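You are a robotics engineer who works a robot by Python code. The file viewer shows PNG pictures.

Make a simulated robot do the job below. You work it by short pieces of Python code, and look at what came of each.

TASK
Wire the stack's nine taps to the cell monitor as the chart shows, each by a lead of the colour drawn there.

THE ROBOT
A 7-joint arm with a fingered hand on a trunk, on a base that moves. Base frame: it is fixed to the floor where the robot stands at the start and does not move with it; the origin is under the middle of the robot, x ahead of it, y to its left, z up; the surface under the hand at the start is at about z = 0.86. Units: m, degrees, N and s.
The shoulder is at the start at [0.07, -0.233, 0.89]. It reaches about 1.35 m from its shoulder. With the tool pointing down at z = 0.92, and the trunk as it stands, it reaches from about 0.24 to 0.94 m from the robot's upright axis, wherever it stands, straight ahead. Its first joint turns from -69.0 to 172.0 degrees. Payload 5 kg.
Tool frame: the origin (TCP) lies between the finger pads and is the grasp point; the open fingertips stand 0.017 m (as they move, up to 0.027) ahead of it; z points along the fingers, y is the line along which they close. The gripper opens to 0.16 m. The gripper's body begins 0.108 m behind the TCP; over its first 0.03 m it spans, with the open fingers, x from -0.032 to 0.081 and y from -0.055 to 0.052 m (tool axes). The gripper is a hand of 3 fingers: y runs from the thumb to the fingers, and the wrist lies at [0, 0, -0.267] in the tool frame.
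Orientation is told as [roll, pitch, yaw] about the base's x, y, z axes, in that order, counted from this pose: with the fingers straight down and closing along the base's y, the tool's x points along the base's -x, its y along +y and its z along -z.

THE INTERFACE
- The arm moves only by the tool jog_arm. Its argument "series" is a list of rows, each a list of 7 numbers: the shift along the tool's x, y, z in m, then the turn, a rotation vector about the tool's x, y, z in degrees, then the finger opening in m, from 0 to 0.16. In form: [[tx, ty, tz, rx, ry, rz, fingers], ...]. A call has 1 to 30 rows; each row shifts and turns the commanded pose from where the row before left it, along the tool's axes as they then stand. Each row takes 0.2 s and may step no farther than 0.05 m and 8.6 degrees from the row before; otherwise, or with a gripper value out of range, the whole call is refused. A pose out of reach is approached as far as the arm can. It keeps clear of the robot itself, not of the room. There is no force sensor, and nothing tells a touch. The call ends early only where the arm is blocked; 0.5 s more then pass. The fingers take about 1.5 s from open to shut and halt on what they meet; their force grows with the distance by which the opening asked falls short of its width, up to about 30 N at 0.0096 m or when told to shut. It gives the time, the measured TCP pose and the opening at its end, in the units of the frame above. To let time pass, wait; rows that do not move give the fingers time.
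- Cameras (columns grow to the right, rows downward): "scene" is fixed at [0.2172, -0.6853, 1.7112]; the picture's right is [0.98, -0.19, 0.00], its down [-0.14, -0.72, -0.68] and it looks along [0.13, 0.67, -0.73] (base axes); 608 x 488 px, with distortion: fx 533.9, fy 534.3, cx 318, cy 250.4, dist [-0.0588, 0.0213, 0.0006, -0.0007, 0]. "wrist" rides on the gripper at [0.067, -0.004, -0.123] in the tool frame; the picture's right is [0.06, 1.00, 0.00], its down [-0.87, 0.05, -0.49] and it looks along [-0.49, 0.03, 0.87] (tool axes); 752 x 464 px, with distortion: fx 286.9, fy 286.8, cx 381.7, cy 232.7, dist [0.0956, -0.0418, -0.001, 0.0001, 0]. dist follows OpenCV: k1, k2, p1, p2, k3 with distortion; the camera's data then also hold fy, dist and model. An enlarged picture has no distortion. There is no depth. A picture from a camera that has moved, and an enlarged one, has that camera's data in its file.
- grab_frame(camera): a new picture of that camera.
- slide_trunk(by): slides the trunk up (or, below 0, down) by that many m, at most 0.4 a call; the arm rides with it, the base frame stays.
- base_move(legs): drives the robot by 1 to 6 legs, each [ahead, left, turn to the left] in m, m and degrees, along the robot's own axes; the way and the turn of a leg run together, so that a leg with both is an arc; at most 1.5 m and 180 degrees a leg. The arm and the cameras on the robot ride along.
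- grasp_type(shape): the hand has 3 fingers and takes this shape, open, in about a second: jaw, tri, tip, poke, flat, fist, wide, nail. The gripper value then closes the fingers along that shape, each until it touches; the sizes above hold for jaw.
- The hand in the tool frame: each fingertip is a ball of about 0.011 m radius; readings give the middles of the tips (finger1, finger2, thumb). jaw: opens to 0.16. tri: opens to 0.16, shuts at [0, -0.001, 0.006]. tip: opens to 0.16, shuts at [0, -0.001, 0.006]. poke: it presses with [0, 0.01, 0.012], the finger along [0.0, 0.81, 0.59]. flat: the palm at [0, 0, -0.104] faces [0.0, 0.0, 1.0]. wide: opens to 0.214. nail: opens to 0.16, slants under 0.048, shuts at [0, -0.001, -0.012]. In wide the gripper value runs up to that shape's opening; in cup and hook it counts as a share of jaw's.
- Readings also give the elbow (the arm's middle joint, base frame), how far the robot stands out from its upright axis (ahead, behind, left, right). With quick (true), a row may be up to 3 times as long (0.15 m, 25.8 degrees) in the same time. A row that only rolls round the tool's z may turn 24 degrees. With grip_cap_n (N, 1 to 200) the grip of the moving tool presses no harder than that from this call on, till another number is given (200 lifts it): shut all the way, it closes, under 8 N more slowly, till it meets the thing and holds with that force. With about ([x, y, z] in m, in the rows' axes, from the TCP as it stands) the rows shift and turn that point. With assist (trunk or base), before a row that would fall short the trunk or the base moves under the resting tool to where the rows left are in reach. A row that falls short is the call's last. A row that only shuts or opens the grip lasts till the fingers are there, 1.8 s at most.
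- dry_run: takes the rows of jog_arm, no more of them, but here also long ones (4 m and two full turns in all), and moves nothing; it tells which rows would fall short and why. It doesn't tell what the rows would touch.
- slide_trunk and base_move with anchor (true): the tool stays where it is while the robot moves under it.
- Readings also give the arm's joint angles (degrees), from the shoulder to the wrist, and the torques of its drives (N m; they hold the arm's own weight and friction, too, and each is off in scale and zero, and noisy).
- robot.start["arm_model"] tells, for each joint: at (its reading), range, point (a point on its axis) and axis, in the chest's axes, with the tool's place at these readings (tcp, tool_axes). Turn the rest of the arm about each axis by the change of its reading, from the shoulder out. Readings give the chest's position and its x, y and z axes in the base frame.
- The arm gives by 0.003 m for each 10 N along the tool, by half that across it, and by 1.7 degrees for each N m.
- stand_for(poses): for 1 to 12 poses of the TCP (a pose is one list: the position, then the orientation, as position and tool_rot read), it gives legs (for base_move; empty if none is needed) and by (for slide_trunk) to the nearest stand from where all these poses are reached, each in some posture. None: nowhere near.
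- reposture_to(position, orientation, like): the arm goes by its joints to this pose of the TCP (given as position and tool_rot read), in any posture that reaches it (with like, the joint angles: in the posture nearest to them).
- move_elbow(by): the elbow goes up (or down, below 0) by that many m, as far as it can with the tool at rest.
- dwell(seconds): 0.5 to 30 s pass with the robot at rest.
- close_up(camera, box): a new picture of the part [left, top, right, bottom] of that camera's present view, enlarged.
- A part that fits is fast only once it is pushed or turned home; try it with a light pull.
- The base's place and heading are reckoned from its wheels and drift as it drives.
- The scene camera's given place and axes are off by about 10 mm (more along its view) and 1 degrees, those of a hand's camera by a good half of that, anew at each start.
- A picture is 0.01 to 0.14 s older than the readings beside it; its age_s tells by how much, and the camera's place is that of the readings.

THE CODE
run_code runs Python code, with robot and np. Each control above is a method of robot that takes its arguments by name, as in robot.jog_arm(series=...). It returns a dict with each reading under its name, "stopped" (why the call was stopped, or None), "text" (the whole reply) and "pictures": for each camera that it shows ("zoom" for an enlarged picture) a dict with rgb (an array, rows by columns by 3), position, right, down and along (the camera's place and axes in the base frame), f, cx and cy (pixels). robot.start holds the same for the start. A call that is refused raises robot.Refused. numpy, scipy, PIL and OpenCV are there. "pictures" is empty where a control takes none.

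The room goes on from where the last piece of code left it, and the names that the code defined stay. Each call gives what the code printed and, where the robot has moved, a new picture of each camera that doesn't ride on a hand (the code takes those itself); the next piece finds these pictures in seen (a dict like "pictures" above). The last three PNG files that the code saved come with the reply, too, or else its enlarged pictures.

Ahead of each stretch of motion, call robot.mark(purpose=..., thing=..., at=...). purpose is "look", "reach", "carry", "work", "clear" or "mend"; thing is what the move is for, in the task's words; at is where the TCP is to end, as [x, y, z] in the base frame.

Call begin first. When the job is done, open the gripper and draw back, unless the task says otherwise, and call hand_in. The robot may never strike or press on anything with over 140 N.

Request:
begin()

```text
The code runs in /workdir/runs/start0.
time: 0.0
position: [0.2564, 0.4057, 1.206]
tool_rot: [0.0, 0.1, 0.0]
opening: 0.1601
shape: jaw
fingertips: [[0.0153, 0.0905, 0.0075], [-0.0145, 0.0899, 0.0067], [-0.0004, -0.0913, 0.005]]
joint angles: [169.5, -14.8, -109.9, 70.5, 66.6, 95.3, -132.8]
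joint torques: [13.16, 29.6, 2.12, -14.31, -0.07, -0.14, -0.07]
elbow: [0.1816, -0.0547, 1.412]
trunk travel left (down, up): [-0.28, 0.66]
robot x, y, heading: [-0.002, 0.0012, 0.1]
stands out: [0.394, 0.28, 0.508, 0.318]
chest position: [0.0031, -0.0009, 0.8903]
chest axes: [[1.0, 0.0, -0.0018], [0.0, 1.0, -0.0002], [0.0018, 0.0002, 1.0]]
at 0 s; pictures: scene
```

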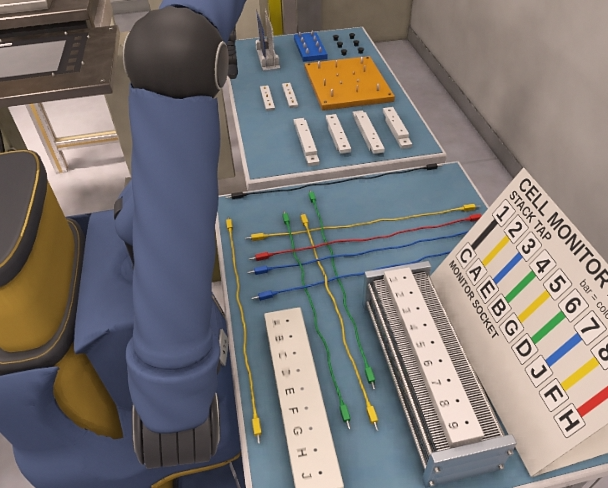

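```python
import numpy as np, cv2
from PIL import Image
print(robot.start.keys())
print(robot.start['arm_model'])
def save(p,name):
    Image.fromarray(p['rgb']).save(name)
r=robot.grab_frame(camera='wrist'); 
print(r['text'])
w0=r['pictures']['wrist']; save(w0,'w0.png')
print({k:v for k,v in w0.items() if k!='rgb'})
r=robot.close_up(camera='scene',box=[420,160,608,488]); z=r['pictures']['zoom']; save(z,'chart.png')
print({k:v for k,v in z.items() if k!='rgb'}, z['rgb'].shape)
r=robot.close_up(camera='scene',box=[210,160,520,488]); z=r['pictures']['zoom']; save(z,'table.png')
print({k:v for k,v in z.items() if k!='rgb'}, z['rgb'].shape)
```

```text
dict_keys(['stopped', 'text', 'time', 'position', 'tool_rot', 'opening', 'shape', 'fingertips', 'joint angles', 'joint torques', 'elbow', 'trunk travel left (down, up)', 'robot x, y, heading', 'stands out', 'chest position', 'chest axes', 'pictures', 'arm_model'])
{'at': [169.54, -14.81, -109.94, 70.47, 66.57, 95.29, -132.84], 'range': [[-66.0, 170.0], [-23.0, 147.0], [-147.0, 147.0], [2.0, 144.0], [-84.0, 84.0], [-115.0, 115.0], [-172.0, 172.0]], 'point': [[0.0684, -0.1454, 0.0006], [0.0684, -0.2334, 0.0006], [0.0977, -0.1903, 0.1608], [0.177, -0.0556, 0.5235], [0.321, 0.3416, 0.5769], [0.2522, 0.4054, 0.5855], [0.2523, 0.4054, 0.5305]], 'axis': [[0.0, -1.0, -0.0002], [0.9837, 0.0, -0.1798], [0.1738, 0.2555, 0.9511], [-0.9404, 0.3296, 0.0833], [0.0662, -0.063, 0.9958], [-0.6799, -0.7333, -0.0012], [0.0015, 0.0003, -1.0]], 'slides': [False, False, False, False, False, False, False], 'tcp': [0.2526, 0.4055, 0.3188], 'tool_axes': [[-1.0, -0.0001, -0.0015], [-0.0001, 1.0, 0.0003], [0.0015, 0.0003, -1.0]]}
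taken
{'position': array([0.1907, 0.4015, 1.3289]), 'right': array([-0.0627,  0.9981, -0.0026]), 'down': array([0.8702, 0.0559, 0.4896]), 'along': array([ 0.4887,  0.0284, -0.872 ]), 'f': 286.9, 'cx': 381.7, 'cy': 232.7, 'fy': 286.8, 'dist': array([ 0.0956, -0.0418, -0.001 ,  0.0001,  0.    ]), 'model': 'radial', 'age_s': 0.041}
{'position': array([ 0.2172, -0.6853,  1.7112]), 'right': array([ 0.9808, -0.1949,  0.    ]), 'down': array([-0.1424, -0.7166, -0.6827]), 'along': array([ 0.1331,  0.6696, -0.7307]), 'f': 774.1, 'cx': 129.9, 'cy': 133.5, 'age_s': 0.016} (486, 608, 3)
{'position': array([ 0.2172, -0.6853,  1.7112]), 'right': array([ 0.9808, -0.1949,  0.    ]), 'down': array([-0.1424, -0.7166, -0.6827]), 'along': array([ 0.1331,  0.6696, -0.7307]), 'f': 779.8, 'cx': 233.3, 'cy': 133.3, 'age_s': 0.016} (486, 608, 3)
at 0 s; pictures: w0.png, chart.png, table.png
```

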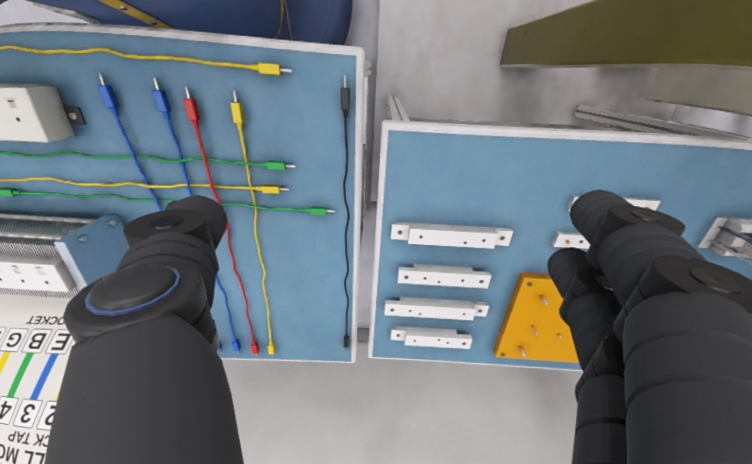

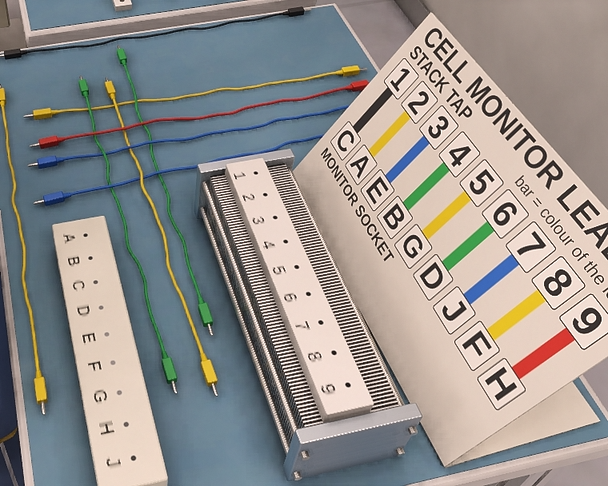

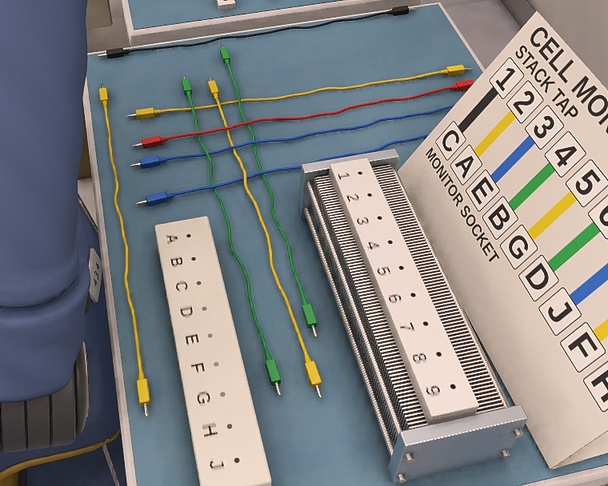

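```python
def zoom(cam,box,name=None):
    r=robot.close_up(camera=cam,box=box); z=r['pictures']['zoom']
    if name: save(z,name)
    return z
zs1=zoom('scene',[215,180,335,310],'a.png')
zs2=zoom('scene',[240,340,400,488],'b.png')
zw1=zoom('wrist',[60,40,260,170],'c.png')
for z in (zs1,zs2,zw1): print({k:v for k,v in z.items() if k!='rgb'}, z['rgb'].shape)
```

```text
{'position': array([ 0.2172, -0.6853,  1.7112]), 'right': array([ 0.9808, -0.1949,  0.    ]), 'down': array([-0.1424, -0.7166, -0.6827]), 'along': array([ 0.1331,  0.6696, -0.7307]), 'f': 1993.0, 'cx': 465.0, 'cy': 263.5, 'age_s': 0.016} (486, 608, 3)
{'position': array([ 0.2172, -0.6853,  1.7112]), 'right': array([ 0.9808, -0.1949,  0.    ]), 'down': array([-0.1424, -0.7166, -0.6827]), 'along': array([ 0.1331,  0.6696, -0.7307]), 'f': 1724.3, 'cx': 296.9, 'cy': -289.5, 'age_s': 0.016} (486, 608, 3)
{'position': array([0.1907, 0.4015, 1.3289]), 'right': array([-0.0627,  0.9981, -0.0026]), 'down': array([0.8702, 0.0559, 0.4896]), 'along': array([ 0.4887,  0.0284, -0.872 ]), 'f': 1047.9, 'cx': 1149.4, 'cy': 674.7, 'age_s': 0.041} (459, 752, 3)
at 0 s; pictures: a.png, b.png, c.png
```

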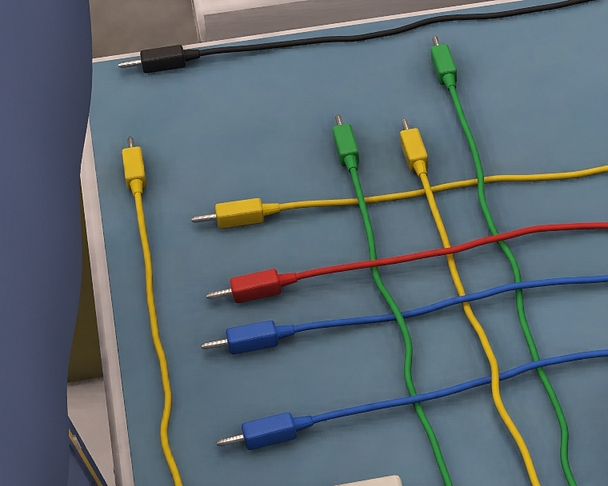

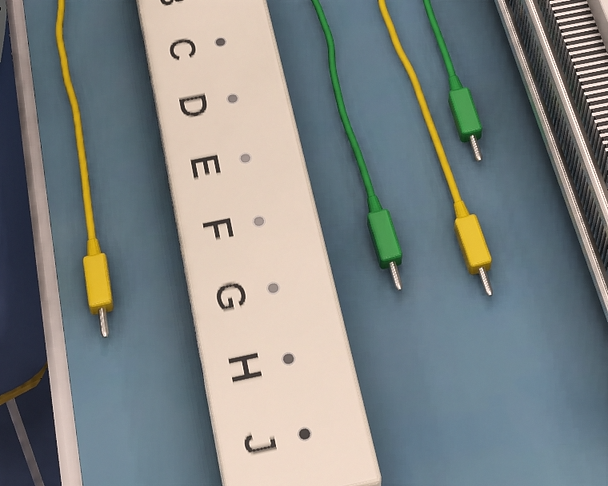

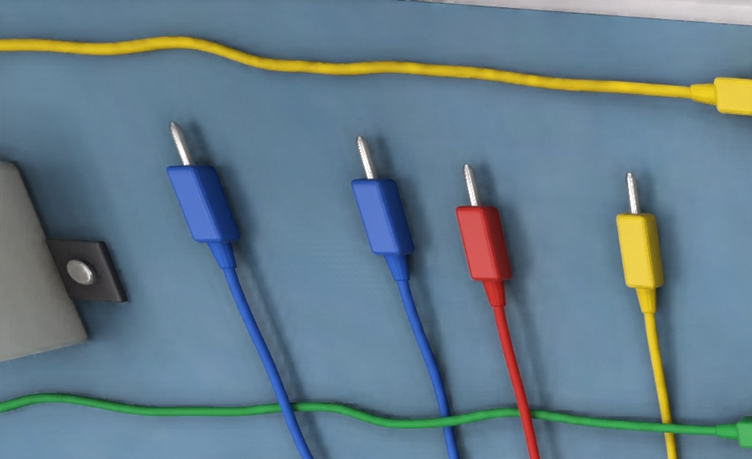

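```python
zs3=zoom('scene',[275,205,350,300],'a.png')
zw2=zoom('wrist',[115,135,300,230],'b.png')
zw3=zoom('wrist',[0,170,150,320],'c.png')
for z in (zs3,zw2,zw3): print({k:v for k,v in z.items() if k!='rgb'}, z['rgb'].shape)
```

```text
{'position': array([ 0.2172, -0.6853,  1.7112]), 'right': array([ 0.9808, -0.1949,  0.    ]), 'down': array([-0.1424, -0.7166, -0.6827]), 'along': array([ 0.1331,  0.6696, -0.7307]), 'f': 2733.8, 'cx': 332.1, 'cy': 232.2, 'age_s': 0.016} (486, 608, 3)
{'position': array([0.1907, 0.4015, 1.3289]), 'right': array([-0.0627,  0.9981, -0.0026]), 'down': array([0.8702, 0.0559, 0.4896]), 'along': array([ 0.4887,  0.0284, -0.872 ]), 'f': 1240.8, 'cx': 1099.4, 'cy': 441.9, 'age_s': 0.041} (459, 752, 3)
{'position': array([0.1907, 0.4015, 1.3289]), 'right': array([-0.0627,  0.9981, -0.0026]), 'down': array([0.8702, 0.0559, 0.4896]), 'along': array([ 0.4887,  0.0284, -0.872 ]), 'f': 912.1, 'cx': 1311.9, 'cy': 190.2, 'age_s': 0.041} (459, 752, 3)
at 0 s; pictures: a.png, b.png, c.png
```

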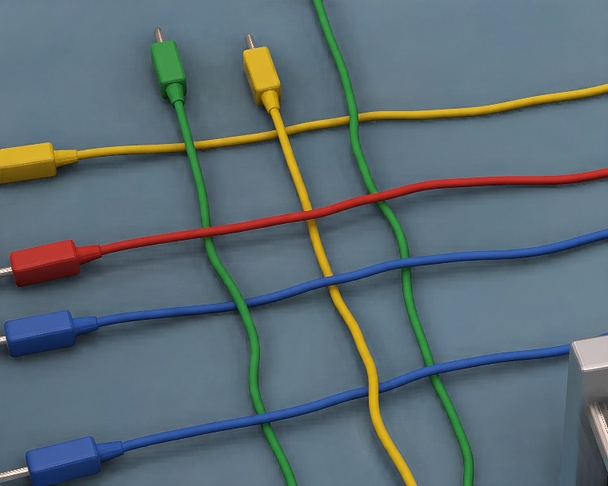

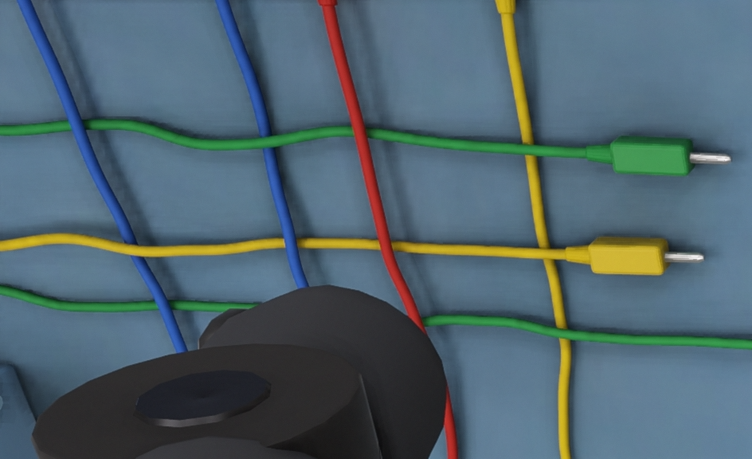

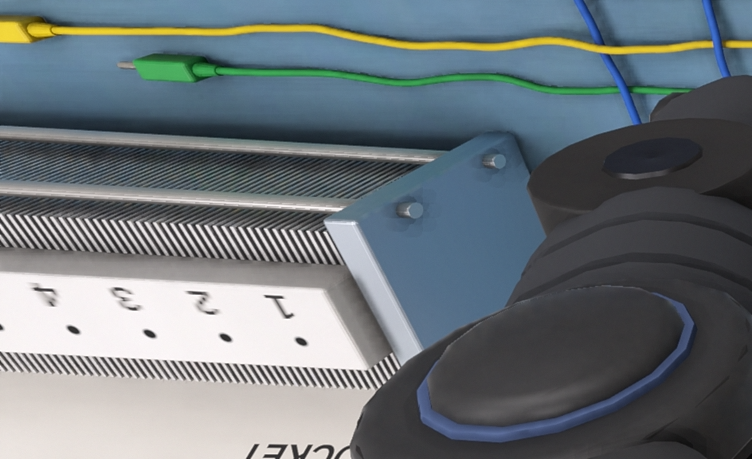

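```python
z=zoom('scene',[285,245,335,295],'a.png')
z=zoom('wrist',[160,145,220,185],'b.png')
zw4=zoom('wrist',[200,300,380,380],'c.png')
```

```text
at 0 s; pictures: a.png, b.png, c.png
```

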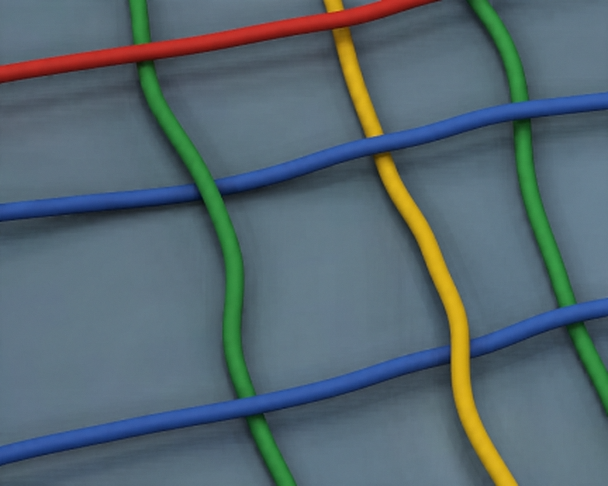

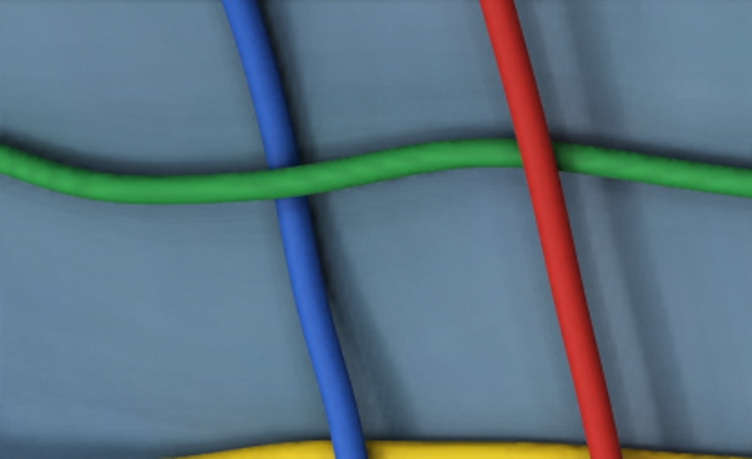

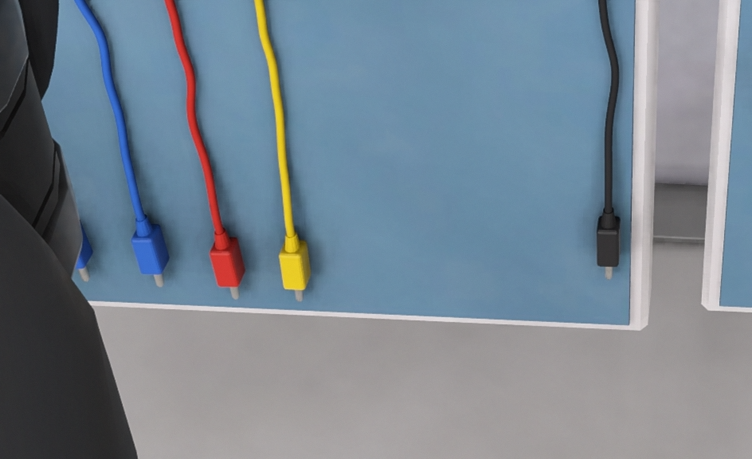

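```python
def ray(p,u,v):
    if 'dist' in p and p.get('dist') is not None:
        K=np.array([[p['f'],0,p['cx']],[0,p.get('fy',p['f']),p['cy']],[0,0,1]])
        x,y=cv2.undistortPoints(np.array([[[u,v]]],float),K,np.array(p['dist'],float))[0,0]
    else:
        x,y=(u-p['cx'])/p['f'],(v-p['cy'])/p['f']
    d=x*np.array(p['right'])+y*np.array(p['down'])+np.array(p['along'])
    return np.array(p['position'],float),d/np.linalg.norm(d)
def onz(p,u,v,z):
    o,d=ray(p,u,v); return o+d*(z-o[2])/d[2]
def tri(obs):
    A=np.zeros((3,3));b=np.zeros(3);rs=[ray(*o) for o in obs]
    for o,d in rs:
        M=np.eye(3)-np.outer(d,d);A+=M;b+=M@o
    X=np.linalg.solve(A,b)
    return X,[np.linalg.norm(np.cross(X-o,d)) for o,d in rs]
def proj(p,X):
    X=np.atleast_2d(X)-np.array(p['position'])
    x=X@np.array(p['right']);y=X@np.array(p['down']);z=X@np.array(p['along'])
    x=x/z;y=y/z
    if 'dist' in p and p.get('dist') is not None:
        k1,k2,p1,p2,k3=p['dist'];r2=x*x+y*y;s=1+k1*r2+k2*r2**2+k3*r2**3
        x,y=x*s+2*p1*x*y+p2*(r2+2*x*x),y*s+p1*(r2+2*y*y)+2*p2*x*y
    return np.c_[p['f']*x+p['cx'],p.get('fy',p['f'])*y+p['cy']]
np.set_printoptions(precision=4,suppress=True,linewidth=160)
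for n,a,b in [('B2tip',(218,442),(173,123)),('B1tip',(202,346),(360,136)),('Rtip',(207,296),(467,165)),('Y3tip',(192,219),(631,172))]:
    print(n,*tri([(zs1,*a),(zw1,*b)]))
for n,a,b in [('G1tip',(338,115),(731,159)),('Y2tip',(404,118),(704,258))]:
    print(n,*tri([(zs1,*a),(zw2,*b)]))
print('G2 south tip',*tri([(zs2,479,160),(zw3,118,65)]))
zs4=zoom('scene',[355,255,475,375],'a.png')
zs5=zoom('scene',[400,345,520,488],'b.png')
zs6=zoom('scene',[245,300,345,400],'c.png')
```

```text
B2tip [0.2223 0.0028 0.8463] [np.float64(0.0064566804430069335), np.float64(0.00645668044300693)]
B1tip [0.2218 0.0761 0.8439] [np.float64(0.007177171447247308), np.float64(0.007177171447247274)]
Rtip [0.2295 0.1162 0.8418] [np.float64(0.007869839735336701), np.float64(0.007869839735336712)]
Y3tip [0.2277 0.1834 0.8397] [np.float64(0.008209008200983404), np.float64(0.00820900820098338)]
G1tip [0.3324 0.2613 0.8405] [np.float64(0.011355560423946117), np.float64(0.011355560423946106)]
Y2tip [0.3733 0.2478 0.844 ] [np.float64(0.011742724222102225), np.float64(0.011742724222102357)]
G2 south tip [ 0.412 -0.248  0.855] [np.float64(0.006682587171866789), np.float64(0.006682587171866775)]
at 0 s; pictures: a.png, b.png, c.png
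```

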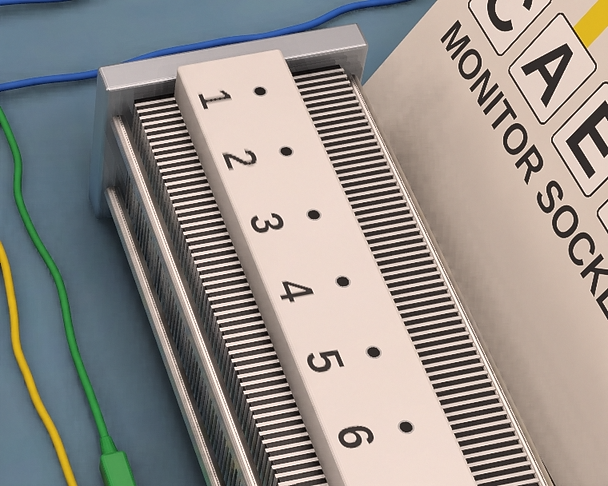

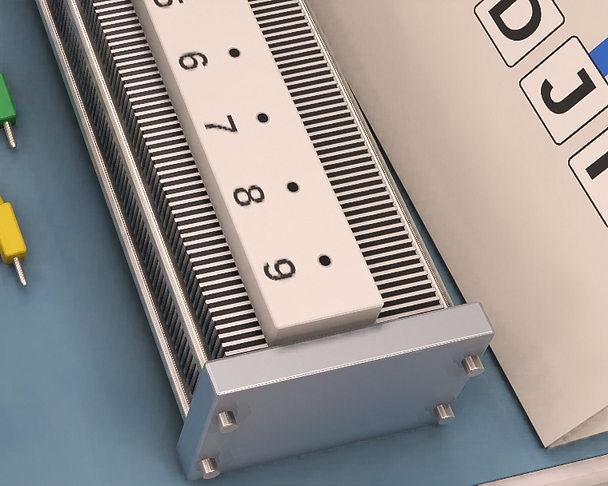

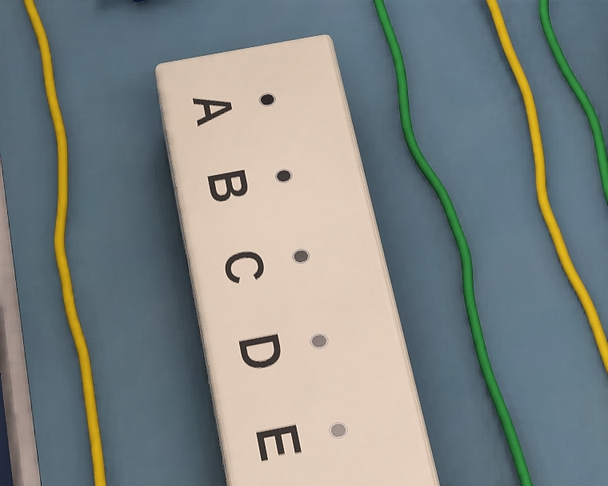

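```python
zs7=zoom('scene',[400,150,500,230],'a.png')
zw5=zoom('wrist',[240,50,380,130],'b.png')
zw6=zoom('wrist',[0,60,110,160],'c.png')
```

```text
at 0 s; pictures: a.png, b.png, c.png
```

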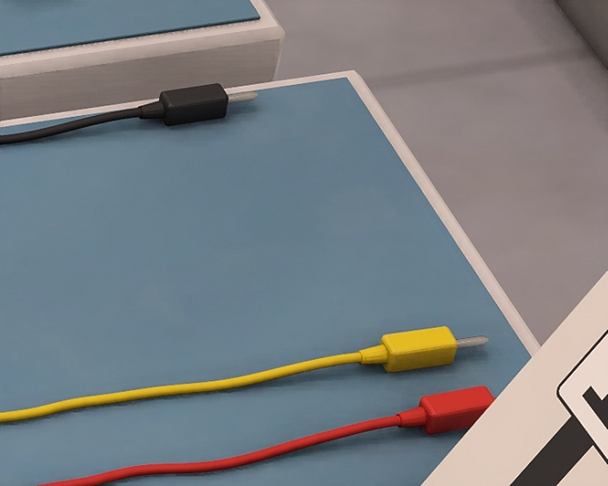

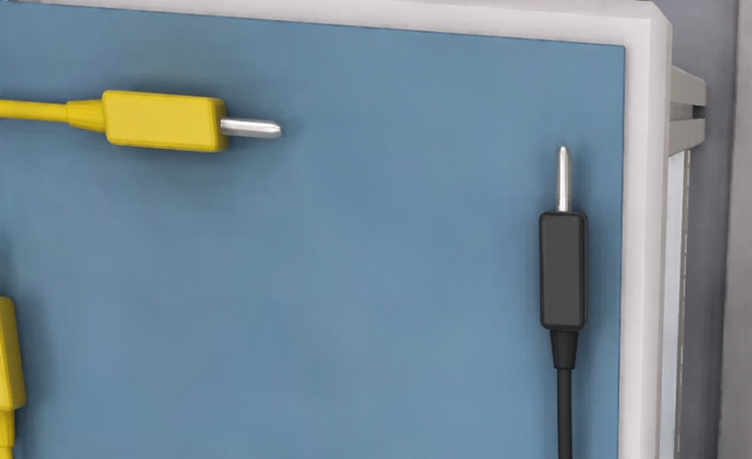

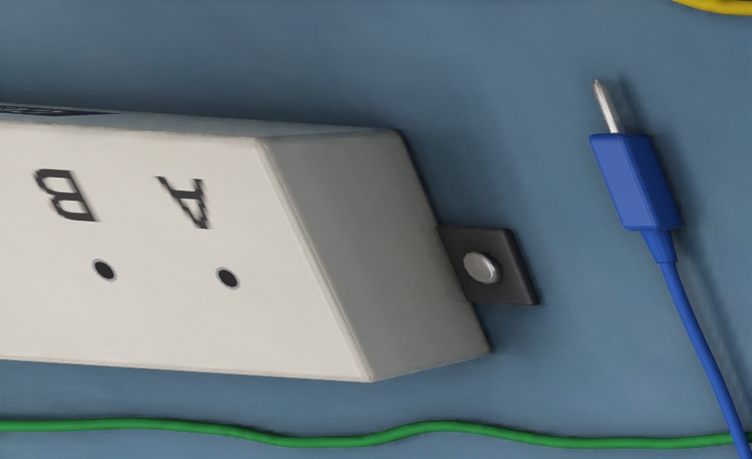

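```python
zs8=zoom('scene',[280,70,450,175],'a.png')
zw7=zoom('wrist',[360,210,580,370],'b.png')
zw8=zoom('wrist',[250,150,370,230],'c.png')
```

```text
at 0 s; pictures: a.png, b.png, c.png
```

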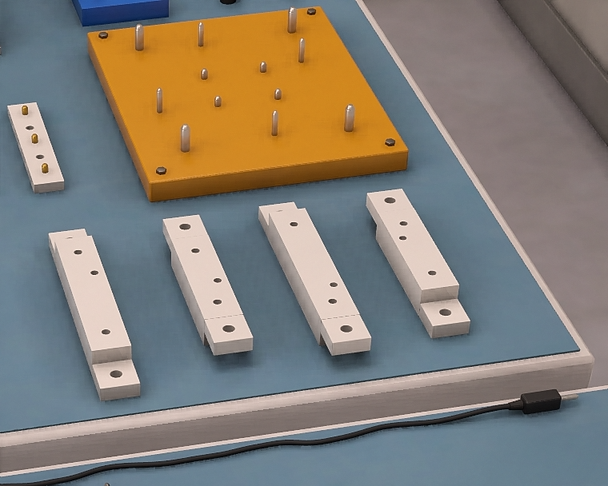

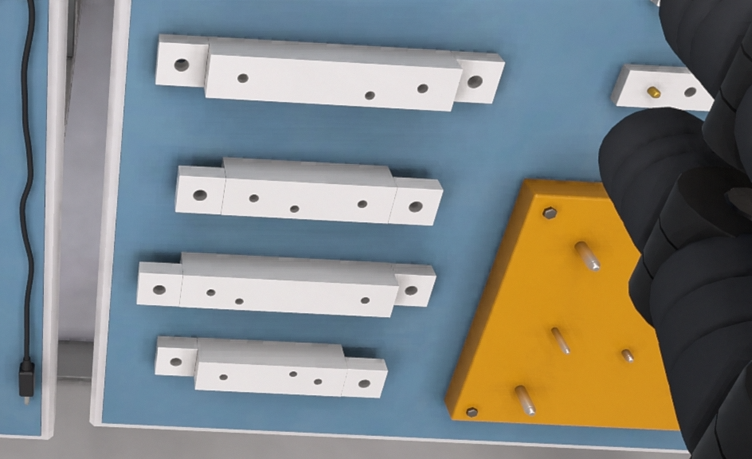

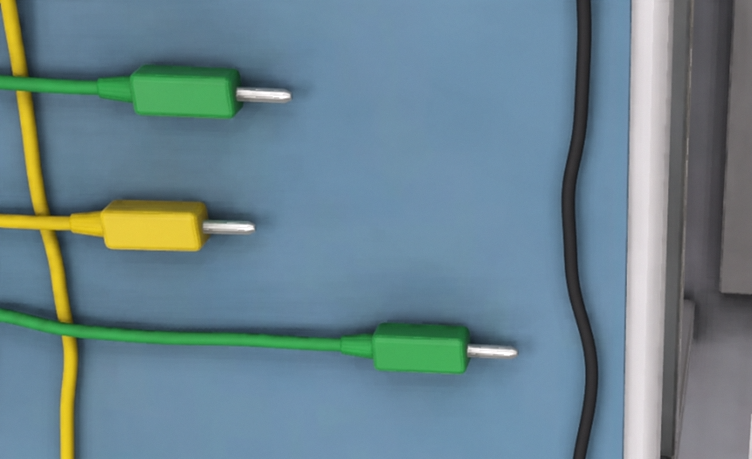

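```python
from scipy.spatial.transform import Rotation as Ro
from scipy.optimize import least_squares
SC=np.array([0.2172,-0.6853,1.7112])
def camR(p):
    M=np.c_[p['right'],p['down'],p['along']]
    U,_,Vt=np.linalg.svd(M); return U@Vt
def isscene(p): return np.linalg.norm(np.array(p['position'])-SC)<1e-3
CAL={'s':np.zeros(6),'w':np.zeros(6)}
def fix(p,cal=None):
    cal=cal or CAL
    c=cal['s'] if isscene(p) else cal['w']
    R=camR(p); q=dict(p)
    q['position']=np.array(p['position'])+R@c[:3]
    R2=R@Ro.from_rotvec(c[3:]).as_matrix()
    q['right'],q['down'],q['along']=R2.T
    return q
OBS=[]
def add(p,sig=1.5,**kw):
    for n,(u,v) in kw.items(): OBS.append((n,p,u,v,sig))
add(zs1,2,B2w=(218,442),B1w=(202,346),Rw=(207,296),Y3w=(192,219),G1n=(338,115),Y2n=(404,118),G2n=(436,36),Y1n=(130,137),Kw=(118,67))
add(zw1,2,B2w=(173,123),B1w=(360,136),Rw=(467,165),Y3w=(631,172))
add(zw8,2,G1n=(290,96),Y2n=(255,228),G2n=(517,352))
add(zw5,2,Y1n=(281,130),Kw=(563,146))
add(zs2,2,G2s=(479,160),Y2s=(490,295),G1s=(399,290),Y1s=(105,336))
add(zw3,2,G2s=(118,65))
add(zw3,1,s1=(302,342),s2=(226,338),s3=(151,334),s4=(74,330))
add(zs4,1,s1=(260,91),s2=(286,151),s3=(314,215),s4=(343,282),s5=(374,352),s6=(406,427))
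add(zs5,1,s6=(234,52),s7=(262,118),s8=(293,187),s9=(325,260))
add(zs6,1,mA=(267,99),mB=(283,176),mC=(301,256),mD=(319,341),mE=(338,430))
add(zs2,1,mC=(220,42),mD=(232,99),mE=(245,158),mF=(259,221),mG=(273,288),mH=(288,359),mJ=(305,434))
add(zw6,1,mA=(228,278),mB=(104,270))
add(zs7,2,Ke=(257,95),Y3e=(487,340),c1=(345,78))
add(zw4,2,Ke=(609,278),Y3e=(299,301),c1=(629,325))
add(zs8,1,p1=(116,374),p2=(106,332),p3=(94,272),p4=(78,252),p5=(229,328),p6=(185,227),p7=(346,328),p8=(445,312),p9=(390,200),p10=(161,170),p11=(390,142))
add(zw7,1,p1=(181,65),p2=(243,78),p3=(370,95),p4=(423,89),p5=(200,195),p6=(416,206),p7=(159,290),p8=(176,362),p9=(364,384),p10=(549,212),p11=(472,412))
TIPS=['B2w','B1w','Rw','Y3w','G1n','Y2n','G2n','Y1n','Kw','G2s','Y2s','G1s','Y1s','Ke','Y3e']
SN=['s%d'%i for i in range(1,10)]; MN=['m'+c for c in 'ABCDEFGHJ']
PTS={}
def BA(extra=None,zt=(0.866,0.004),verbose=True):
    names=sorted({o[0] for o in OBS})
    x0=[CAL['s'],CAL['w']]
    for n in names:
        if n not in PTS:
            ob=[(fix(o[1]),o[2],o[3]) for o in OBS if o[0]==n]
            PTS[n]=onz(*ob[0],0.87 if n[0] not in 'sm' else 0.93)
        x0.append(PTS[n])
    x0=np.concatenate(x0); idx={n:12+3*i for i,n in enumerate(names)}
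    pics={}
    for o in OBS: pics.setdefault(id(o[1]),(o[1],[]))[1].append(o)
    def res(x):
        cal={'s':x[:6],'w':x[6:12]}; P={n:x[i:i+3] for n,i in idx.items()}
        r=[]
        for p,os_ in pics.values():
            q=fix(p,cal); uv=proj(q,np.array([P[o[0]] for o in os_]))
            r.append(((uv-np.array([o[2:4] for o in os_]))/np.array([[o[4]] for o in os_])).ravel())
        r.append(x[:3]/np.array([.008,.008,.014]));r.append(x[3:6]/np.radians(.8));r.append(x[6:9]/.005);r.append(x[9:12]/np.radians(.5))
        zz=np.array([P[n][2] for n in TIPS if n in P]); r.append((zz-zz.mean())/.001); r.append([(zz.mean()-zt[0])/zt[1]])
        for N in (SN,MN):
            Q=np.array([P[n] for n in N]); r.append((Q[:,2]-Q[:,2].mean())/.0002); r.append((np.diff(Q,2,axis=0)/.0002).ravel())
        if extra: r.append(extra(P,cal))
        return np.concatenate(r)
    s=least_squares(res,x0,loss='soft_l1',f_scale=2,x_scale=0.01)
    CAL['s']=s.x[:6];CAL['w']=s.x[6:12]
    for n,i in idx.items(): PTS[n]=s.x[i:i+3]
    cov=np.linalg.pinv(s.jac.T@s.jac); sd=np.sqrt(np.diag(cov))
    if verbose:
        print('cost',s.cost,len(s.fun))
        print('scene',CAL['s'][:3]*1000,np.degrees(CAL['s'][3:]),'sd',sd[:3]*1000,np.degrees(sd[3:6]))
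        print('wrist',CAL['w'][:3]*1000,np.degrees(CAL['w'][3:]),'sd',sd[6:9]*1000,np.degrees(sd[9:12]))
        for o in OBS:
            e=proj(fix(o[1]),PTS[o[0]])[0]-o[2:4]
            if np.linalg.norm(e)>3*o[4]: print(' big',o[0],isscene(o[1]),e)
    return {n:sd[i:i+3] for n,i in idx.items()}
sd=BA()
for n in TIPS+SN+MN+['c1']: print(n,PTS[n],sd[n]*1000)
```

```text
cost 5.975537967479444 246
scene [ 4.4049 -3.601  -0.7084] [0.9932 0.0567 1.1333] sd [ 6.5258  4.7375 10.4925] [0.1361 0.2582 0.2771]
wrist [-0.484  -1.9369 -0.3812] [ 0.2953 -0.0956  0.0227] sd [4.7084 4.5192 4.0567] [0.1536 0.2115 0.303 ]
B2w [0.2228 0.0178 0.8658] [4.6929 5.1399 3.5338]
B1w [0.2228 0.0898 0.8658] [4.6502 4.921  3.5424]
Rw [0.2306 0.129  0.8655] [4.6469 4.8368 3.5508]
Y3w [0.2292 0.1941 0.8657] [4.6619 4.7412 3.5593]
G1n [0.3317 0.2677 0.8657] [4.8353 4.7669 3.5689]
Y2n [0.372  0.2543 0.866 ] [4.9301 4.8196 3.5692]
G2n [0.4078 0.3307 0.8657] [5.1446 4.925  3.5792]
Y1n [0.2    0.2765 0.8658] [4.6933 4.6831 3.5722]
Kw [0.1991 0.3485 0.8654] [4.7889 4.7624 3.5926]
G2s [ 0.4087 -0.2353  0.8658] [5.4058 6.5559 3.5544]
Y2s [ 0.3925 -0.3107  0.8657] [5.5944 6.9204 3.6131]
G1s [ 0.3474 -0.298   0.8657] [5.453  6.7897 3.6131]
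Y1s [ 0.1957 -0.2896  0.8657] [5.3079 6.6316 3.6131]
Ke [0.766  0.3517 0.8657] [7.0864 5.9858 3.5857]
Y3e [0.7957 0.1789 0.8659] [7.0995 6.0701 3.579 ]
s1 [ 0.5044 -0.0829  0.9711] [5.3408 5.8225 3.2159]
s2 [ 0.5044 -0.1193  0.971 ] [5.3859 5.9885 3.2178]
s3 [ 0.5044 -0.1558  0.971 ] [5.4429 6.168  3.2213]
s4 [ 0.5043 -0.1923  0.971 ] [5.5087 6.3553 3.2237]
s5 [ 0.5043 -0.2287  0.971 ] [5.5825 6.5481 3.2242]
s6 [ 0.5042 -0.2651  0.971 ] [5.6637 6.7489 3.224 ]
s7 [ 0.5042 -0.3016  0.971 ] [5.7525 6.9593 3.2236]
s8 [ 0.5042 -0.338   0.971 ] [5.8488 7.1789 3.2234]
s9 [ 0.5043 -0.3745  0.971 ] [5.9559 7.4093 3.2253]
mA [ 0.2814 -0.0828  0.9054] [4.7873 5.4953 3.3521]
mB [ 0.2814 -0.1193  0.9054] [4.8384 5.6614 3.3535]
mC [ 0.2813 -0.1558  0.9054] [4.8996 5.8403 3.3558]
mD [ 0.2813 -0.1923  0.9054] [4.9709 6.0301 3.3571]
mE [ 0.2813 -0.2287  0.9054] [5.0519 6.2307 3.3576]
mF [ 0.2813 -0.2652  0.9054] [5.1422 6.4418 3.3577]
mG [ 0.2813 -0.3017  0.9054] [5.2402 6.662  3.3576]
mH [ 0.2813 -0.3381  0.9054] [5.3461 6.8912 3.3575]
mJ [ 0.2813 -0.3746  0.9054] [5.4632 7.1312 3.3596]
c1 [0.8124 0.3626 0.8593] [7.3996 6.1634 3.8678]
at 0 s; pictures: none, as the robot has not moved
```

```python
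AM=robot.start['arm_model']
AT=np.array(AM['at']);RG=np.array(AM['range']);JP=np.array(AM['point']);JA=np.array(AM['axis']);JA/=np.linalg.norm(JA,axis=1)[:,None]
T0=np.array(AM['tcp']);R0=np.array(AM['tool_axes']).T
CH=np.array(robot.start['chest position']);CA=np.array(robot.start['chest axes']).T
def rod(a,t):
    K=np.array([[0,-a[2],a[1]],[a[2],0,-a[0]],[-a[1],a[0],0]]);return np.eye(3)+np.sin(t)*K+(1-np.cos(t))*K@K
def fk(q,ch=CH):
    R=np.eye(3);t=np.zeros(3);P=[];A=[]
    for i in range(7):
        P.append(R@JP[i]+t);A.append(R@JA[i])
        Ri=rod(JA[i],np.radians(q[i]-AT[i]))
        t=t+R@(JP[i]-Ri@JP[i]);R=R@Ri
    return CA@(R@T0+t)+ch,CA@R@R0,np.array(P)@CA.T+ch,np.array(A)@CA.T
print(fk(AT)[0],fk(AT)[2])
print(fk(np.zeros(7))[:3])
def ik(p,R,q0,ch=CH,it=80,marg=4):
    q=np.array(q0,float)
    for k in range(it):
        x,Rx,P,A=fk(q,ch)
        e=np.r_[p-x,0.3*Ro.from_matrix(R@Rx.T).as_rotvec()]
        if np.linalg.norm(e)<2e-4: return q,True
        J=np.r_[np.cross(A,x-P).T,0.3*A.T]
        w=np.ones(7)
        for _ in range(3):
            Jw=J*w;dq=w*(Jw.T@np.linalg.solve(Jw@Jw.T+1e-4*np.eye(6),e))
            dq=np.degrees(dq);dq*=min(1,20/max(1e-9,np.abs(dq).max()))
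            bad=((q>=RG[:,1]-marg)&(dq>0))|((q<=RG[:,0]+marg)&(dq<0))
            if not bad.any():break
            w[bad]=0
        q=np.clip(q+dq,RG[:,0]+marg,RG[:,1]-marg)
    return q,False
s0=robot.grab_frame(camera='scene')['pictures']['scene']
F=fix(s0)
print('chart bottom S',onz(fix(zs5),546,447,.86),'bottom along',onz(fix(zs5),380,140,.86))
print('stack endplate S bottom',onz(fix(zs5),192,478,.86))
for z in (.95,.96,.97): print(z,onz(fix(zs5),207,362,z),onz(fix(zs5),483,303,z),onz(fix(zs5),215,392,z),onz(fix(zs4),101,68,z),onz(fix(zs4),357,25,z))
print('strip',[onz(fix(zs5),*u,.971) for u in [(272,333),(383,306)]],[onz(fix(zs4),*u,.971) for u in [(175,68),(282,50)]])
print('mon',[onz(fix(zs6),*u,.905) for u in [(156,65),(331,35)]])
print('plate NW top',tri([(fix(zs4),101,68),(fix(zw3),355,222)]))
print('Kw body',[onz(fix(zw5),*u,.872) for u in [(540,213),(587,213),(540,330),(587,330)]],[onz(fix(zw5),*u,.866) for u in [(563,146),(563,211),(563,368),(556,190),(571,190),(558,420),(571,420)]])
print('east plugs',[onz(fix(zw4),*u,.866) for u in [(85,281),(160,287),(235,299),(299,301)]])
for x in (.65,.7,.75): 
    o,d=ray(F,523,168); print('chart top N',o+d*(x-o[0])/d[0])
```

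```text
[0.2563 0.4047 1.2086] [[ 0.0715 -0.1463  0.8908]
 [ 0.0715 -0.2343  0.8908]
 [ 0.1011 -0.1912  1.051 ]
 [ 0.181  -0.0564  1.4135]
 [ 0.3251  0.3408  1.4666]
 [ 0.2564  0.4046  1.4753]
 [ 0.2564  0.4046  1.4203]]
(array([ 0.0716, -0.2341, -0.4559]), array([[ 0.0001,  1.    ,  0.0002],
       [ 1.    , -0.0001,  0.0001],
       [ 0.0001,  0.0002, -1.    ]]), array([[ 0.0715, -0.1463,  0.8908],
       [ 0.0715, -0.2343,  0.8908],
       [ 0.0715, -0.2342,  0.7223],
       [ 0.1092, -0.2342,  0.3292],
       [ 0.0715, -0.2342, -0.095 ],
       [ 0.0715, -0.2341, -0.1892],
       [ 0.0716, -0.2341, -0.2442]]))
chart bottom S [ 0.6107 -0.438   0.86  ] bottom along [ 0.6025 -0.2707  0.86  ]
stack endplate S bottom [ 0.4429 -0.4157  0.86  ]
0.95 [ 0.4432 -0.3987  0.95  ] [ 0.573  -0.3999  0.95  ] [ 0.4419 -0.4119  0.95  ] [ 0.4435 -0.0353  0.95  ] [ 0.5715 -0.0358  0.95  ]
0.96 [ 0.4403 -0.4025  0.96  ] [ 0.5684 -0.4036  0.96  ] [ 0.439  -0.4155  0.96  ] [ 0.4406 -0.0438  0.96  ] [ 0.567  -0.0443  0.96  ]
0.97 [ 0.4374 -0.4062  0.97  ] [ 0.5638 -0.4073  0.97  ] [ 0.4361 -0.4191  0.97  ] [ 0.4377 -0.0523  0.97  ] [ 0.5624 -0.0528  0.97  ]
strip [array([ 0.4689, -0.4006,  0.971 ]), array([ 0.5204, -0.3996,  0.971 ])] [array([ 0.4707, -0.0607,  0.971 ]), array([ 0.5225, -0.0609,  0.971 ])]
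mon [array([ 0.2418, -0.0567,  0.905 ]), array([ 0.3115, -0.0572,  0.905 ])]
plate NW top (array([ 0.441 , -0.0418,  0.9574]), [np.float64(0.0003500654454613236), np.float64(0.00035006544546126574)])
Kw body [array([0.2147, 0.3434, 0.872 ]), array([0.2139, 0.3556, 0.872 ]), array([0.2428, 0.3433, 0.872 ]), array([0.242 , 0.3558, 0.872 ])] [array([0.1992, 0.3487, 0.866 ]), array([0.2142, 0.3487, 0.866 ]), array([0.2528, 0.3487, 0.866 ]), array([0.2094, 0.3469, 0.866 ]), array([0.2091, 0.3508, 0.866 ]), array([0.2665, 0.3474, 0.866 ]), array([0.2662, 0.351 , 0.866 ])]
east plugs [array([0.787 , 0.0623, 0.866 ]), array([0.7893, 0.103 , 0.866 ]), array([0.7966, 0.1432, 0.866 ]), array([0.7959, 0.1787, 0.866 ])]
chart top N [ 0.65   -0.1225  1.2273]
chart top N [ 0.7    -0.0569  1.1704]
chart top N [0.75   0.0087 1.1135]
at 0 s; pictures: none, as the robot has not moved
```

```python
Z=np.array([0,0,1.])
def hdir(deg): return np.array([np.cos(np.radians(deg)),np.sin(np.radians(deg)),0])
def Rtool(az,pitch):
    # az: heading of tool x when the tool points down; pitch>0 swings the fingers toward that heading
    d=hdir(az);c,s=np.cos(np.radians(pitch)),np.sin(np.radians(pitch))
    z=s*d-c*Z;x=c*d+s*Z
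    return np.c_[x,np.cross(z,x),z]
AL=42
tests={'mJ':(PTS['mJ']+[0,0,.02],Rtool(90,-AL)),'mE':(PTS['mE']+[0,0,.02],Rtool(90,-AL)),'mA':(PTS['mA']+[0,0,.02],Rtool(90,-AL)),
 's9':(PTS['s9']+[0,0,.02],Rtool(90,-AL)),'s1':(PTS['s1']+[0,0,.02],Rtool(90,-AL)),
 'Rw':(np.array([.26,.129,.872]),Rtool(180,90-AL)),'B2w':(np.array([.25,.018,.872]),Rtool(180,90-AL)),'Kw':(np.array([.23,.35,.872]),Rtool(180,90-AL)),
 'Re':(np.array([.767,.143,.872]),Rtool(0,90-AL)),'Ke':(np.array([.737,.35,.872]),Rtool(0,90-AL)),
 'G1n':(np.array([.33,.24,.872]),Rtool(90,90-AL)),'Y1n':(np.array([.2,.25,.872]),Rtool(90,90-AL)),'mid':(np.array([.38,.06,.872]),Rtool(90,90-AL)),
 'Y1s':(np.array([.196,-.26,.872]),Rtool(-90,90-AL)),'G1s':(np.array([.347,-.27,.872]),Rtool(-90,90-AL))}
rng=np.random.default_rng(0)
def sols(p,R,ch,n=25):
    out=[]
    for k in range(n):
        q0=RG[:,0]+rng.random(7)*(RG[:,1]-RG[:,0])
        q,ok=ik(p,R,q0,ch,it=50)
        if ok:
            P=fk(q,ch)[2]
            m=np.min(np.r_[q-RG[:,0],RG[:,1]-q]); out.append((m,q,P[3]))
    return sorted(out,key=lambda t:-t[0])
import time;t=time.time()
for dz in (0,0.25,0.45,0.62):
    print('trunk',dz)
    for n,(p,R) in tests.items():
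        s=[a for a in sols(p,R,CH+[0,0,dz],16) if a[2][2]>1.0]
        print('  ',n,len(s),*( (round(s[0][0]),np.round(s[0][1]),np.round(s[0][2],2)) if s else ()))
print(time.time()-t)
```

```text
trunk 0
   mJ 0
   mE 0
   mA 0
   s9 0
   s1 0
   Rw 0
   B2w 0
   Kw 4 16 [121.  -7. -90. 107. -27.  64. 155.] [ 0.55 -0.13  1.17]
   Re 2 5 [ 130.    6. -104.  111.  -79.  -12.  -76.] [ 0.51 -0.26  1.25]
   Ke 4 6 [ 133.  -15. -104.   92.  -78.   -5.  -73.] [ 0.47 -0.05  1.25]
   G1n 0
   Y1n 0
   mid 0
   Y1s 0
   G1s 0
trunk 0.25
   mJ 0
   mE 0
   mA 0
   s9 0
   s1 1 4 [ 146.   -8. -128.  126.  -70.   44. -168.] [ 0.4  -0.12  1.59]
   Rw 2 17 [ 89.  11. -90. 127. -65.  41. 126.] [ 0.63 -0.3   1.13]
   B2w 4 7 [ 96.  23. -98. 137. -58.  43. 124.] [ 0.6  -0.42  1.19]
   Kw 5 11 [ 90. -12. -91. 106. -62.  41. 128.] [ 0.61 -0.08  1.14]
   Re 2 8 [ 114.   -0. -116.  113.  -76.  -32.  -65.] [ 0.59 -0.2   1.35]
   Ke 0
   G1n 0
   Y1n 0
   mid 0
   Y1s 0
   G1s 0
trunk 0.45
   mJ 0
   mE 0
   mA 0
   s9 0
   s1 2 9 [ 125.  -14. -135.  123.  -67.   27. -155.] [ 0.53 -0.07  1.63]
   Rw 1 6 [ 109.  -11. -141.  120.   -8.   35.  125.] [ 0.6  -0.11  1.49]
   B2w 4 16 [  88.   17. -119.  128.  -52.   27.  109.] [ 0.62 -0.36  1.31]
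   Kw 4 10 [  75.  -13. -102.   97.  -66.   29.  113.] [ 0.59 -0.07  1.19]
   Re 4 20 [ 54.  13. -93. 106.  64. -95. 118.] [ 0.52 -0.33  1.01]
   Ke 1 4 [  58.  -10. -101.   84.   80. -102.  111.] [ 0.53 -0.1   1.05]
   G1n 1 4 [  66.   22. -106.  136.  -29.  -40.  168.] [ 0.55 -0.41  1.11]
   Y1n 0
   mid 0
   Y1s 0
   G1s 0
trunk 0.62
   mJ 0
   mE 0
   mA 0
   s9 0
   s1 4 6 [ 101.  -12. -137.  113.  -78.   13. -155.] [ 0.61 -0.09  1.59]
   Rw 2 11 [  84.   -4. -136.  106.  -34.   29.  107.] [ 0.62 -0.17  1.43]
   B2w 7 17 [  67.   18. -114.  112.  -67.   16.   92.] [ 0.57 -0.38  1.28]
   Kw 2 8 [  64.  -15. -111.   83.  -66.   24.   99.] [ 0.54 -0.06  1.26]
   Re 7 34 [ 39.  14. -86.  95.  38. -77. 138.] [ 0.42 -0.34  1.08]
   Ke 10 18 [ 43.  -5. -93.  78.  32. -82. 151.] [ 0.45 -0.15  1.11]
   G1n 2 23 [ 20.  27. -73. 121. -39. -38. 128.] [ 0.26 -0.46  1.03]
   Y1n 1 18 [ 18.  28. -88. 126. -20. -47. 118.] [ 0.23 -0.46  1.02]
   mid 4 20 [  3.  36. -41. 124. -59. -26. 121.] [ 0.12 -0.54  1.04]
   Y1s 0
   G1s 0
30.0539608001709
at 0 s; pictures: none, as the robot has not moved
```

```python
x0_,Rz_,P0_,A0_=fk(np.zeros(7))
print(A0_)
S_REL=P0_[1]-CH
LW=np.linalg.norm(x0_-P0_[5])
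E0=P0_[3]-P0_[1];W0=P0_[5]-P0_[1]
print(LW,E0,W0)
q4s=np.linspace(8,146,400)
Wq=np.array([E0+rod(A0_[3],np.radians(t))@(W0-E0) for t in q4s]);dq4=np.linalg.norm(Wq,axis=1);print(dq4[[0,20,-1]])
```

```text
[[-0.     -1.      0.    ]
 [-1.     -0.      0.    ]
 [ 0.      0.0001 -1.    ]
 [-0.0001 -1.     -0.0001]
 [-1.      0.0001 -0.0001]
 [-0.0001 -1.     -0.    ]
 [ 0.0002  0.0001 -1.    ]]
0.26670076278480703 [ 0.0377  0.0001 -0.5616] [ 0.      0.0002 -1.08  ]
[1.0827 1.0807 0.39  ]
at 0 s; pictures: none, as the robot has not moved
```

```python
def RX(t):
    c,s=np.cos(t),np.sin(t);o=np.ones_like(t);z=0*t
    return np.stack([np.stack([o,z,z],-1),np.stack([z,c,-s],-1),np.stack([z,s,c],-1)],-2)
def RY(t):
    c,s=np.cos(t),np.sin(t);o=np.ones_like(t);z=0*t
    return np.stack([np.stack([c,z,s],-1),np.stack([z,o,z],-1),np.stack([-s,z,c],-1)],-2)
def RZ(t):
    c,s=np.cos(t),np.sin(t);o=np.ones_like(t);z=0*t
    return np.stack([np.stack([c,-s,z],-1),np.stack([s,c,z],-1),np.stack([z,z,o],-1)],-2)
RT=np.array([[0,1,0],[1,0,0],[0,0,-1.]])
uE=np.array([.0377,0,-.5616]);fE=np.array([-.0377,0,-.4242]);L56=.0942
Q5=np.radians(np.arange(-82,82.1,2))
def aik(p,R,ch,hd=0,Q5=Q5):
    H=RZ(np.radians(np.array(float(hd))))
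    S=ch+H@S_REL; W=H.T@(p-LW*R[:,2]-S); R7=H.T@R@RT.T
    g=fE+(RX(-Q5)@np.array([0,0,-L56]))
    # |uE+RY(-q4)g|^2=|W|^2
    a=uE[0]*g[:,0]+uE[2]*g[:,2]; b=-uE[0]*g[:,2]+uE[2]*g[:,0]
    c=(W@W-uE@uE-(g*g).sum(1))/2/np.hypot(a,b)
    ok=np.abs(c)<=1; q4=np.arctan2(b,a)+np.arccos(np.clip(c,-1,1))
    R4=RY(-q4);R45=R4@RX(-Q5)
    w3=uE+np.einsum('nij,nj->ni',R4,g); w5=np.einsum('nji,nj->ni',R45,w3)
    w7=R7.T@W
    out=[]
    for sg in (1,-1):
        cc=w7[2]/np.hypot(w5[:,0],w5[:,2]); ok2=ok&(np.abs(cc)<=1)
        q6=np.arctan2(-w5[:,0],w5[:,2])+sg*np.arccos(np.clip(cc,-1,1)); q6=(q6+np.pi)%(2*np.pi)-np.pi
        R6=RY(-q6);w6=np.einsum('nji,nj->ni',R6,w5)
        q7=-(np.arctan2(w6[:,1],w6[:,0])-np.arctan2(w7[1],w7[0]));q7=(q7+np.pi)%(2*np.pi)-np.pi
        R3=R7@np.transpose(R45@R6@RZ(-q7),(0,2,1))
        e=Ro.from_matrix(R3).as_euler('YXZ')
        for alt in (0,1):
            ee=e if alt==0 else np.c_[e[:,0]+np.pi,np.pi-e[:,1],e[:,2]+np.pi]
            ee=(-ee+np.pi)%(2*np.pi)-np.pi
            q=np.degrees(np.c_[ee,q4,Q5,q6,q7]); el=(R3@uE)@H.T+S
            m=np.minimum(q-RG[:,0],RG[:,1]-q).min(1)
            k=ok2&(m>0); out.append(np.c_[q,el,m][k])
    return np.concatenate(out)
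import warnings;warnings.filterwarnings('ignore')
a=aik(*fk(AT)[:2],CH);print(a[np.argsort(np.abs(a[:,:7]-AT).sum(1))[:2]])
tests['Y2s']=(np.array([.39,-.28,.872]),Rtool(-90,90-AL))
t=time.time();res=[]
for bx in (0,-.1,-.2,-.3,-.4):
  for by in (-.2,0,.15,.3,.45,.6):
    for hd in (-45,-20,0,20):
      for dz in (.3,.48,.64):
        ch=CH+[bx,by,dz];ms=[]
        for n,(p,R) in tests.items():
            a=aik(p,R,ch,hd);a=a[a[:,9]>1.08]
            ms.append(a[:,10].max() if len(a) else -1)
        res.append((min(ms),sum(m>5 for m in ms),bx,by,hd,dz,np.round(ms)))
print(time.time()-t,list(tests))
for r in sorted(res,key=lambda r:(-r[1],-r[0]))[:25]: print(r)
```

```text
[[ 169.7164  -14.7596 -110.0728   70.5982   66.       95.1075 -133.5415    0.1796   -0.057     1.4139    0.2836]
 [ 169.0326  -14.975  -109.5094   70.1082   68.       95.8371 -131.0188    0.1853   -0.0549    1.412     0.9674]]
8.30289101600647 ['mJ', 'mE', 'mA', 's9', 's1', 'Rw', 'B2w', 'Kw', 'Re', 'Ke', 'G1n', 'Y1n', 'mid', 'Y1s', 'G1s', 'Y2s']
(np.float64(17.461432787786197), np.int64(16), -0.1, 0.6, 20, 0.64, array([43., 31., 20., 42., 17., 22., 22., 21., 33., 29., 32., 25., 51., 35., 38., 36.]))
(np.float64(16.572503161102276), np.int64(16), -0.2, 0.6, 20, 0.64, array([46., 37., 18., 36., 20., 20., 22., 18., 32., 17., 38., 29., 53., 40., 38., 38.]))
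(np.float64(16.0), np.int64(16), -0.3, 0.6, 20, 0.64, array([44., 30., 17., 40., 23., 18., 19., 16., 37., 19., 47., 35., 60., 34., 37., 39.]))
(np.float64(15.187643608243217), np.int64(16), -0.3, 0.6, 20, 0.48, array([36., 31., 20., 28., 19., 24., 26., 15., 27., 26., 35., 23., 49., 33., 37., 39.]))
(np.float64(14.560532947331467), np.int64(16), -0.4, 0.6, 20, 0.3, array([30., 24., 16., 24., 15., 24., 28., 16., 31., 31., 38., 24., 42., 33., 40., 41.]))
(np.float64(14.201328642331106), np.int64(16), -0.3, 0.6, 20, 0.3, array([34., 27., 16., 28., 16., 30., 34., 17., 29., 34., 27., 14., 38., 24., 38., 40.]))
(np.float64(14.0), np.int64(16), -0.4, 0.6, 20, 0.48, array([36., 30., 22., 34., 22., 19., 20., 14., 26., 26., 46., 31., 34., 36., 38., 40.]))
(np.float64(12.987329167130554), np.int64(16), -0.3, 0.45, 20, 0.64, array([30., 17., 13., 28., 14., 16., 18., 20., 21., 26., 40., 29., 55., 22., 25., 26.]))
(np.float64(12.71603038771245), np.int64(16), 0, 0.6, 20, 0.64, array([42., 27., 16., 41., 17., 21., 22., 20., 33., 26., 27., 23., 46., 13., 38., 41.]))
(np.float64(12.454971158284195), np.int64(16), -0.2, 0.6, 20, 0.48, array([32., 27., 14., 33., 20., 26., 28., 12., 26., 27., 26., 17., 42., 27., 37., 38.]))
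(np.float64(12.0), np.int64(16), -0.4, 0.45, 20, 0.64, array([30., 19., 14., 32., 18., 12., 14., 16., 49., 39., 50., 37., 55., 23., 27., 29.]))
(np.float64(12.0), np.int64(16), -0.4, 0.6, 20, 0.64, array([42., 30., 20., 42., 28., 13., 12., 12., 53., 38., 54., 44., 52., 36., 39., 42.]))
(np.float64(11.763011395184488), np.int64(16), -0.3, 0.6, 0, 0.64, array([38., 23., 12., 41., 12., 16., 18., 12., 24., 34., 48., 40., 40., 32., 34., 37.]))
(np.float64(11.188376227857418), np.int64(16), -0.2, 0.45, 20, 0.64, array([37., 18., 11., 25., 11., 18., 20., 22., 20., 27., 31., 21., 29., 19., 23., 25.]))
(np.float64(8.984481278375696), np.int64(16), -0.1, 0.45, 20, 0.64, array([31., 19.,  9., 32., 10., 18., 21., 25., 26., 27., 23., 16., 37., 17., 23., 23.]))
(np.float64(8.919290944689957), np.int64(16), -0.2, 0.6, 0, 0.64, array([38., 24., 13., 35.,  9., 14., 22., 16., 34., 28., 44., 33., 44., 35., 33., 34.]))
(np.float64(8.80759856557765), np.int64(16), -0.2, 0.6, 0, 0.3, array([28., 22., 10., 21., 10., 12., 19., 12., 24., 36., 22.,  9., 41., 19., 23., 23.]))
(np.float64(8.514491114070069), np.int64(16), -0.1, 0.6, 0, 0.48, array([35., 22.,  9., 23., 11., 12., 19., 16., 14., 30., 22., 12., 41., 22., 23., 23.]))
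(np.float64(8.444223824608542), np.int64(16), -0.4, 0.45, 20, 0.48, array([30., 22.,  8., 23., 15., 15., 18., 13., 25., 30., 38., 24., 44., 26., 27., 29.]))
(np.float64(8.0), np.int64(16), -0.3, 0.6, 0, 0.3, array([23., 18.,  9., 18.,  8., 14., 20.,  8., 23., 36., 33., 18., 26., 23., 22., 22.]))
(np.float64(8.0), np.int64(16), -0.3, 0.6, 0, 0.48, array([16., 14.,  8., 26.,  8., 15., 21., 11., 19., 27., 41., 28., 33., 22., 21., 23.]))
(np.float64(8.0), np.int64(16), -0.4, 0.45, 20, 0.3, array([24., 16., 10., 20., 14., 18., 23.,  8., 27., 36., 30., 14., 42., 20., 28., 29.]))
(np.float64(7.498738479486548), np.int64(16), -0.2, 0.6, 0, 0.48, array([32., 24., 12., 18.,  7., 13., 20., 14., 18., 30., 31., 19., 33., 24., 22., 23.]))
(np.float64(7.221343497267773), np.int64(16), -0.1, 0.6, 0, 0.64, array([39., 27., 16., 31.,  7., 13., 20., 18., 27., 19., 36., 26., 46., 32., 34., 34.]))
(np.float64(7.059304504864656), np.int64(16), 0, 0.6, 0, 0.64, array([41., 27., 16., 30.,  7., 12., 20., 18., 32., 28., 29., 22., 47., 31., 35., 36.]))
at 0 s; pictures: none, as the robot has not moved
```

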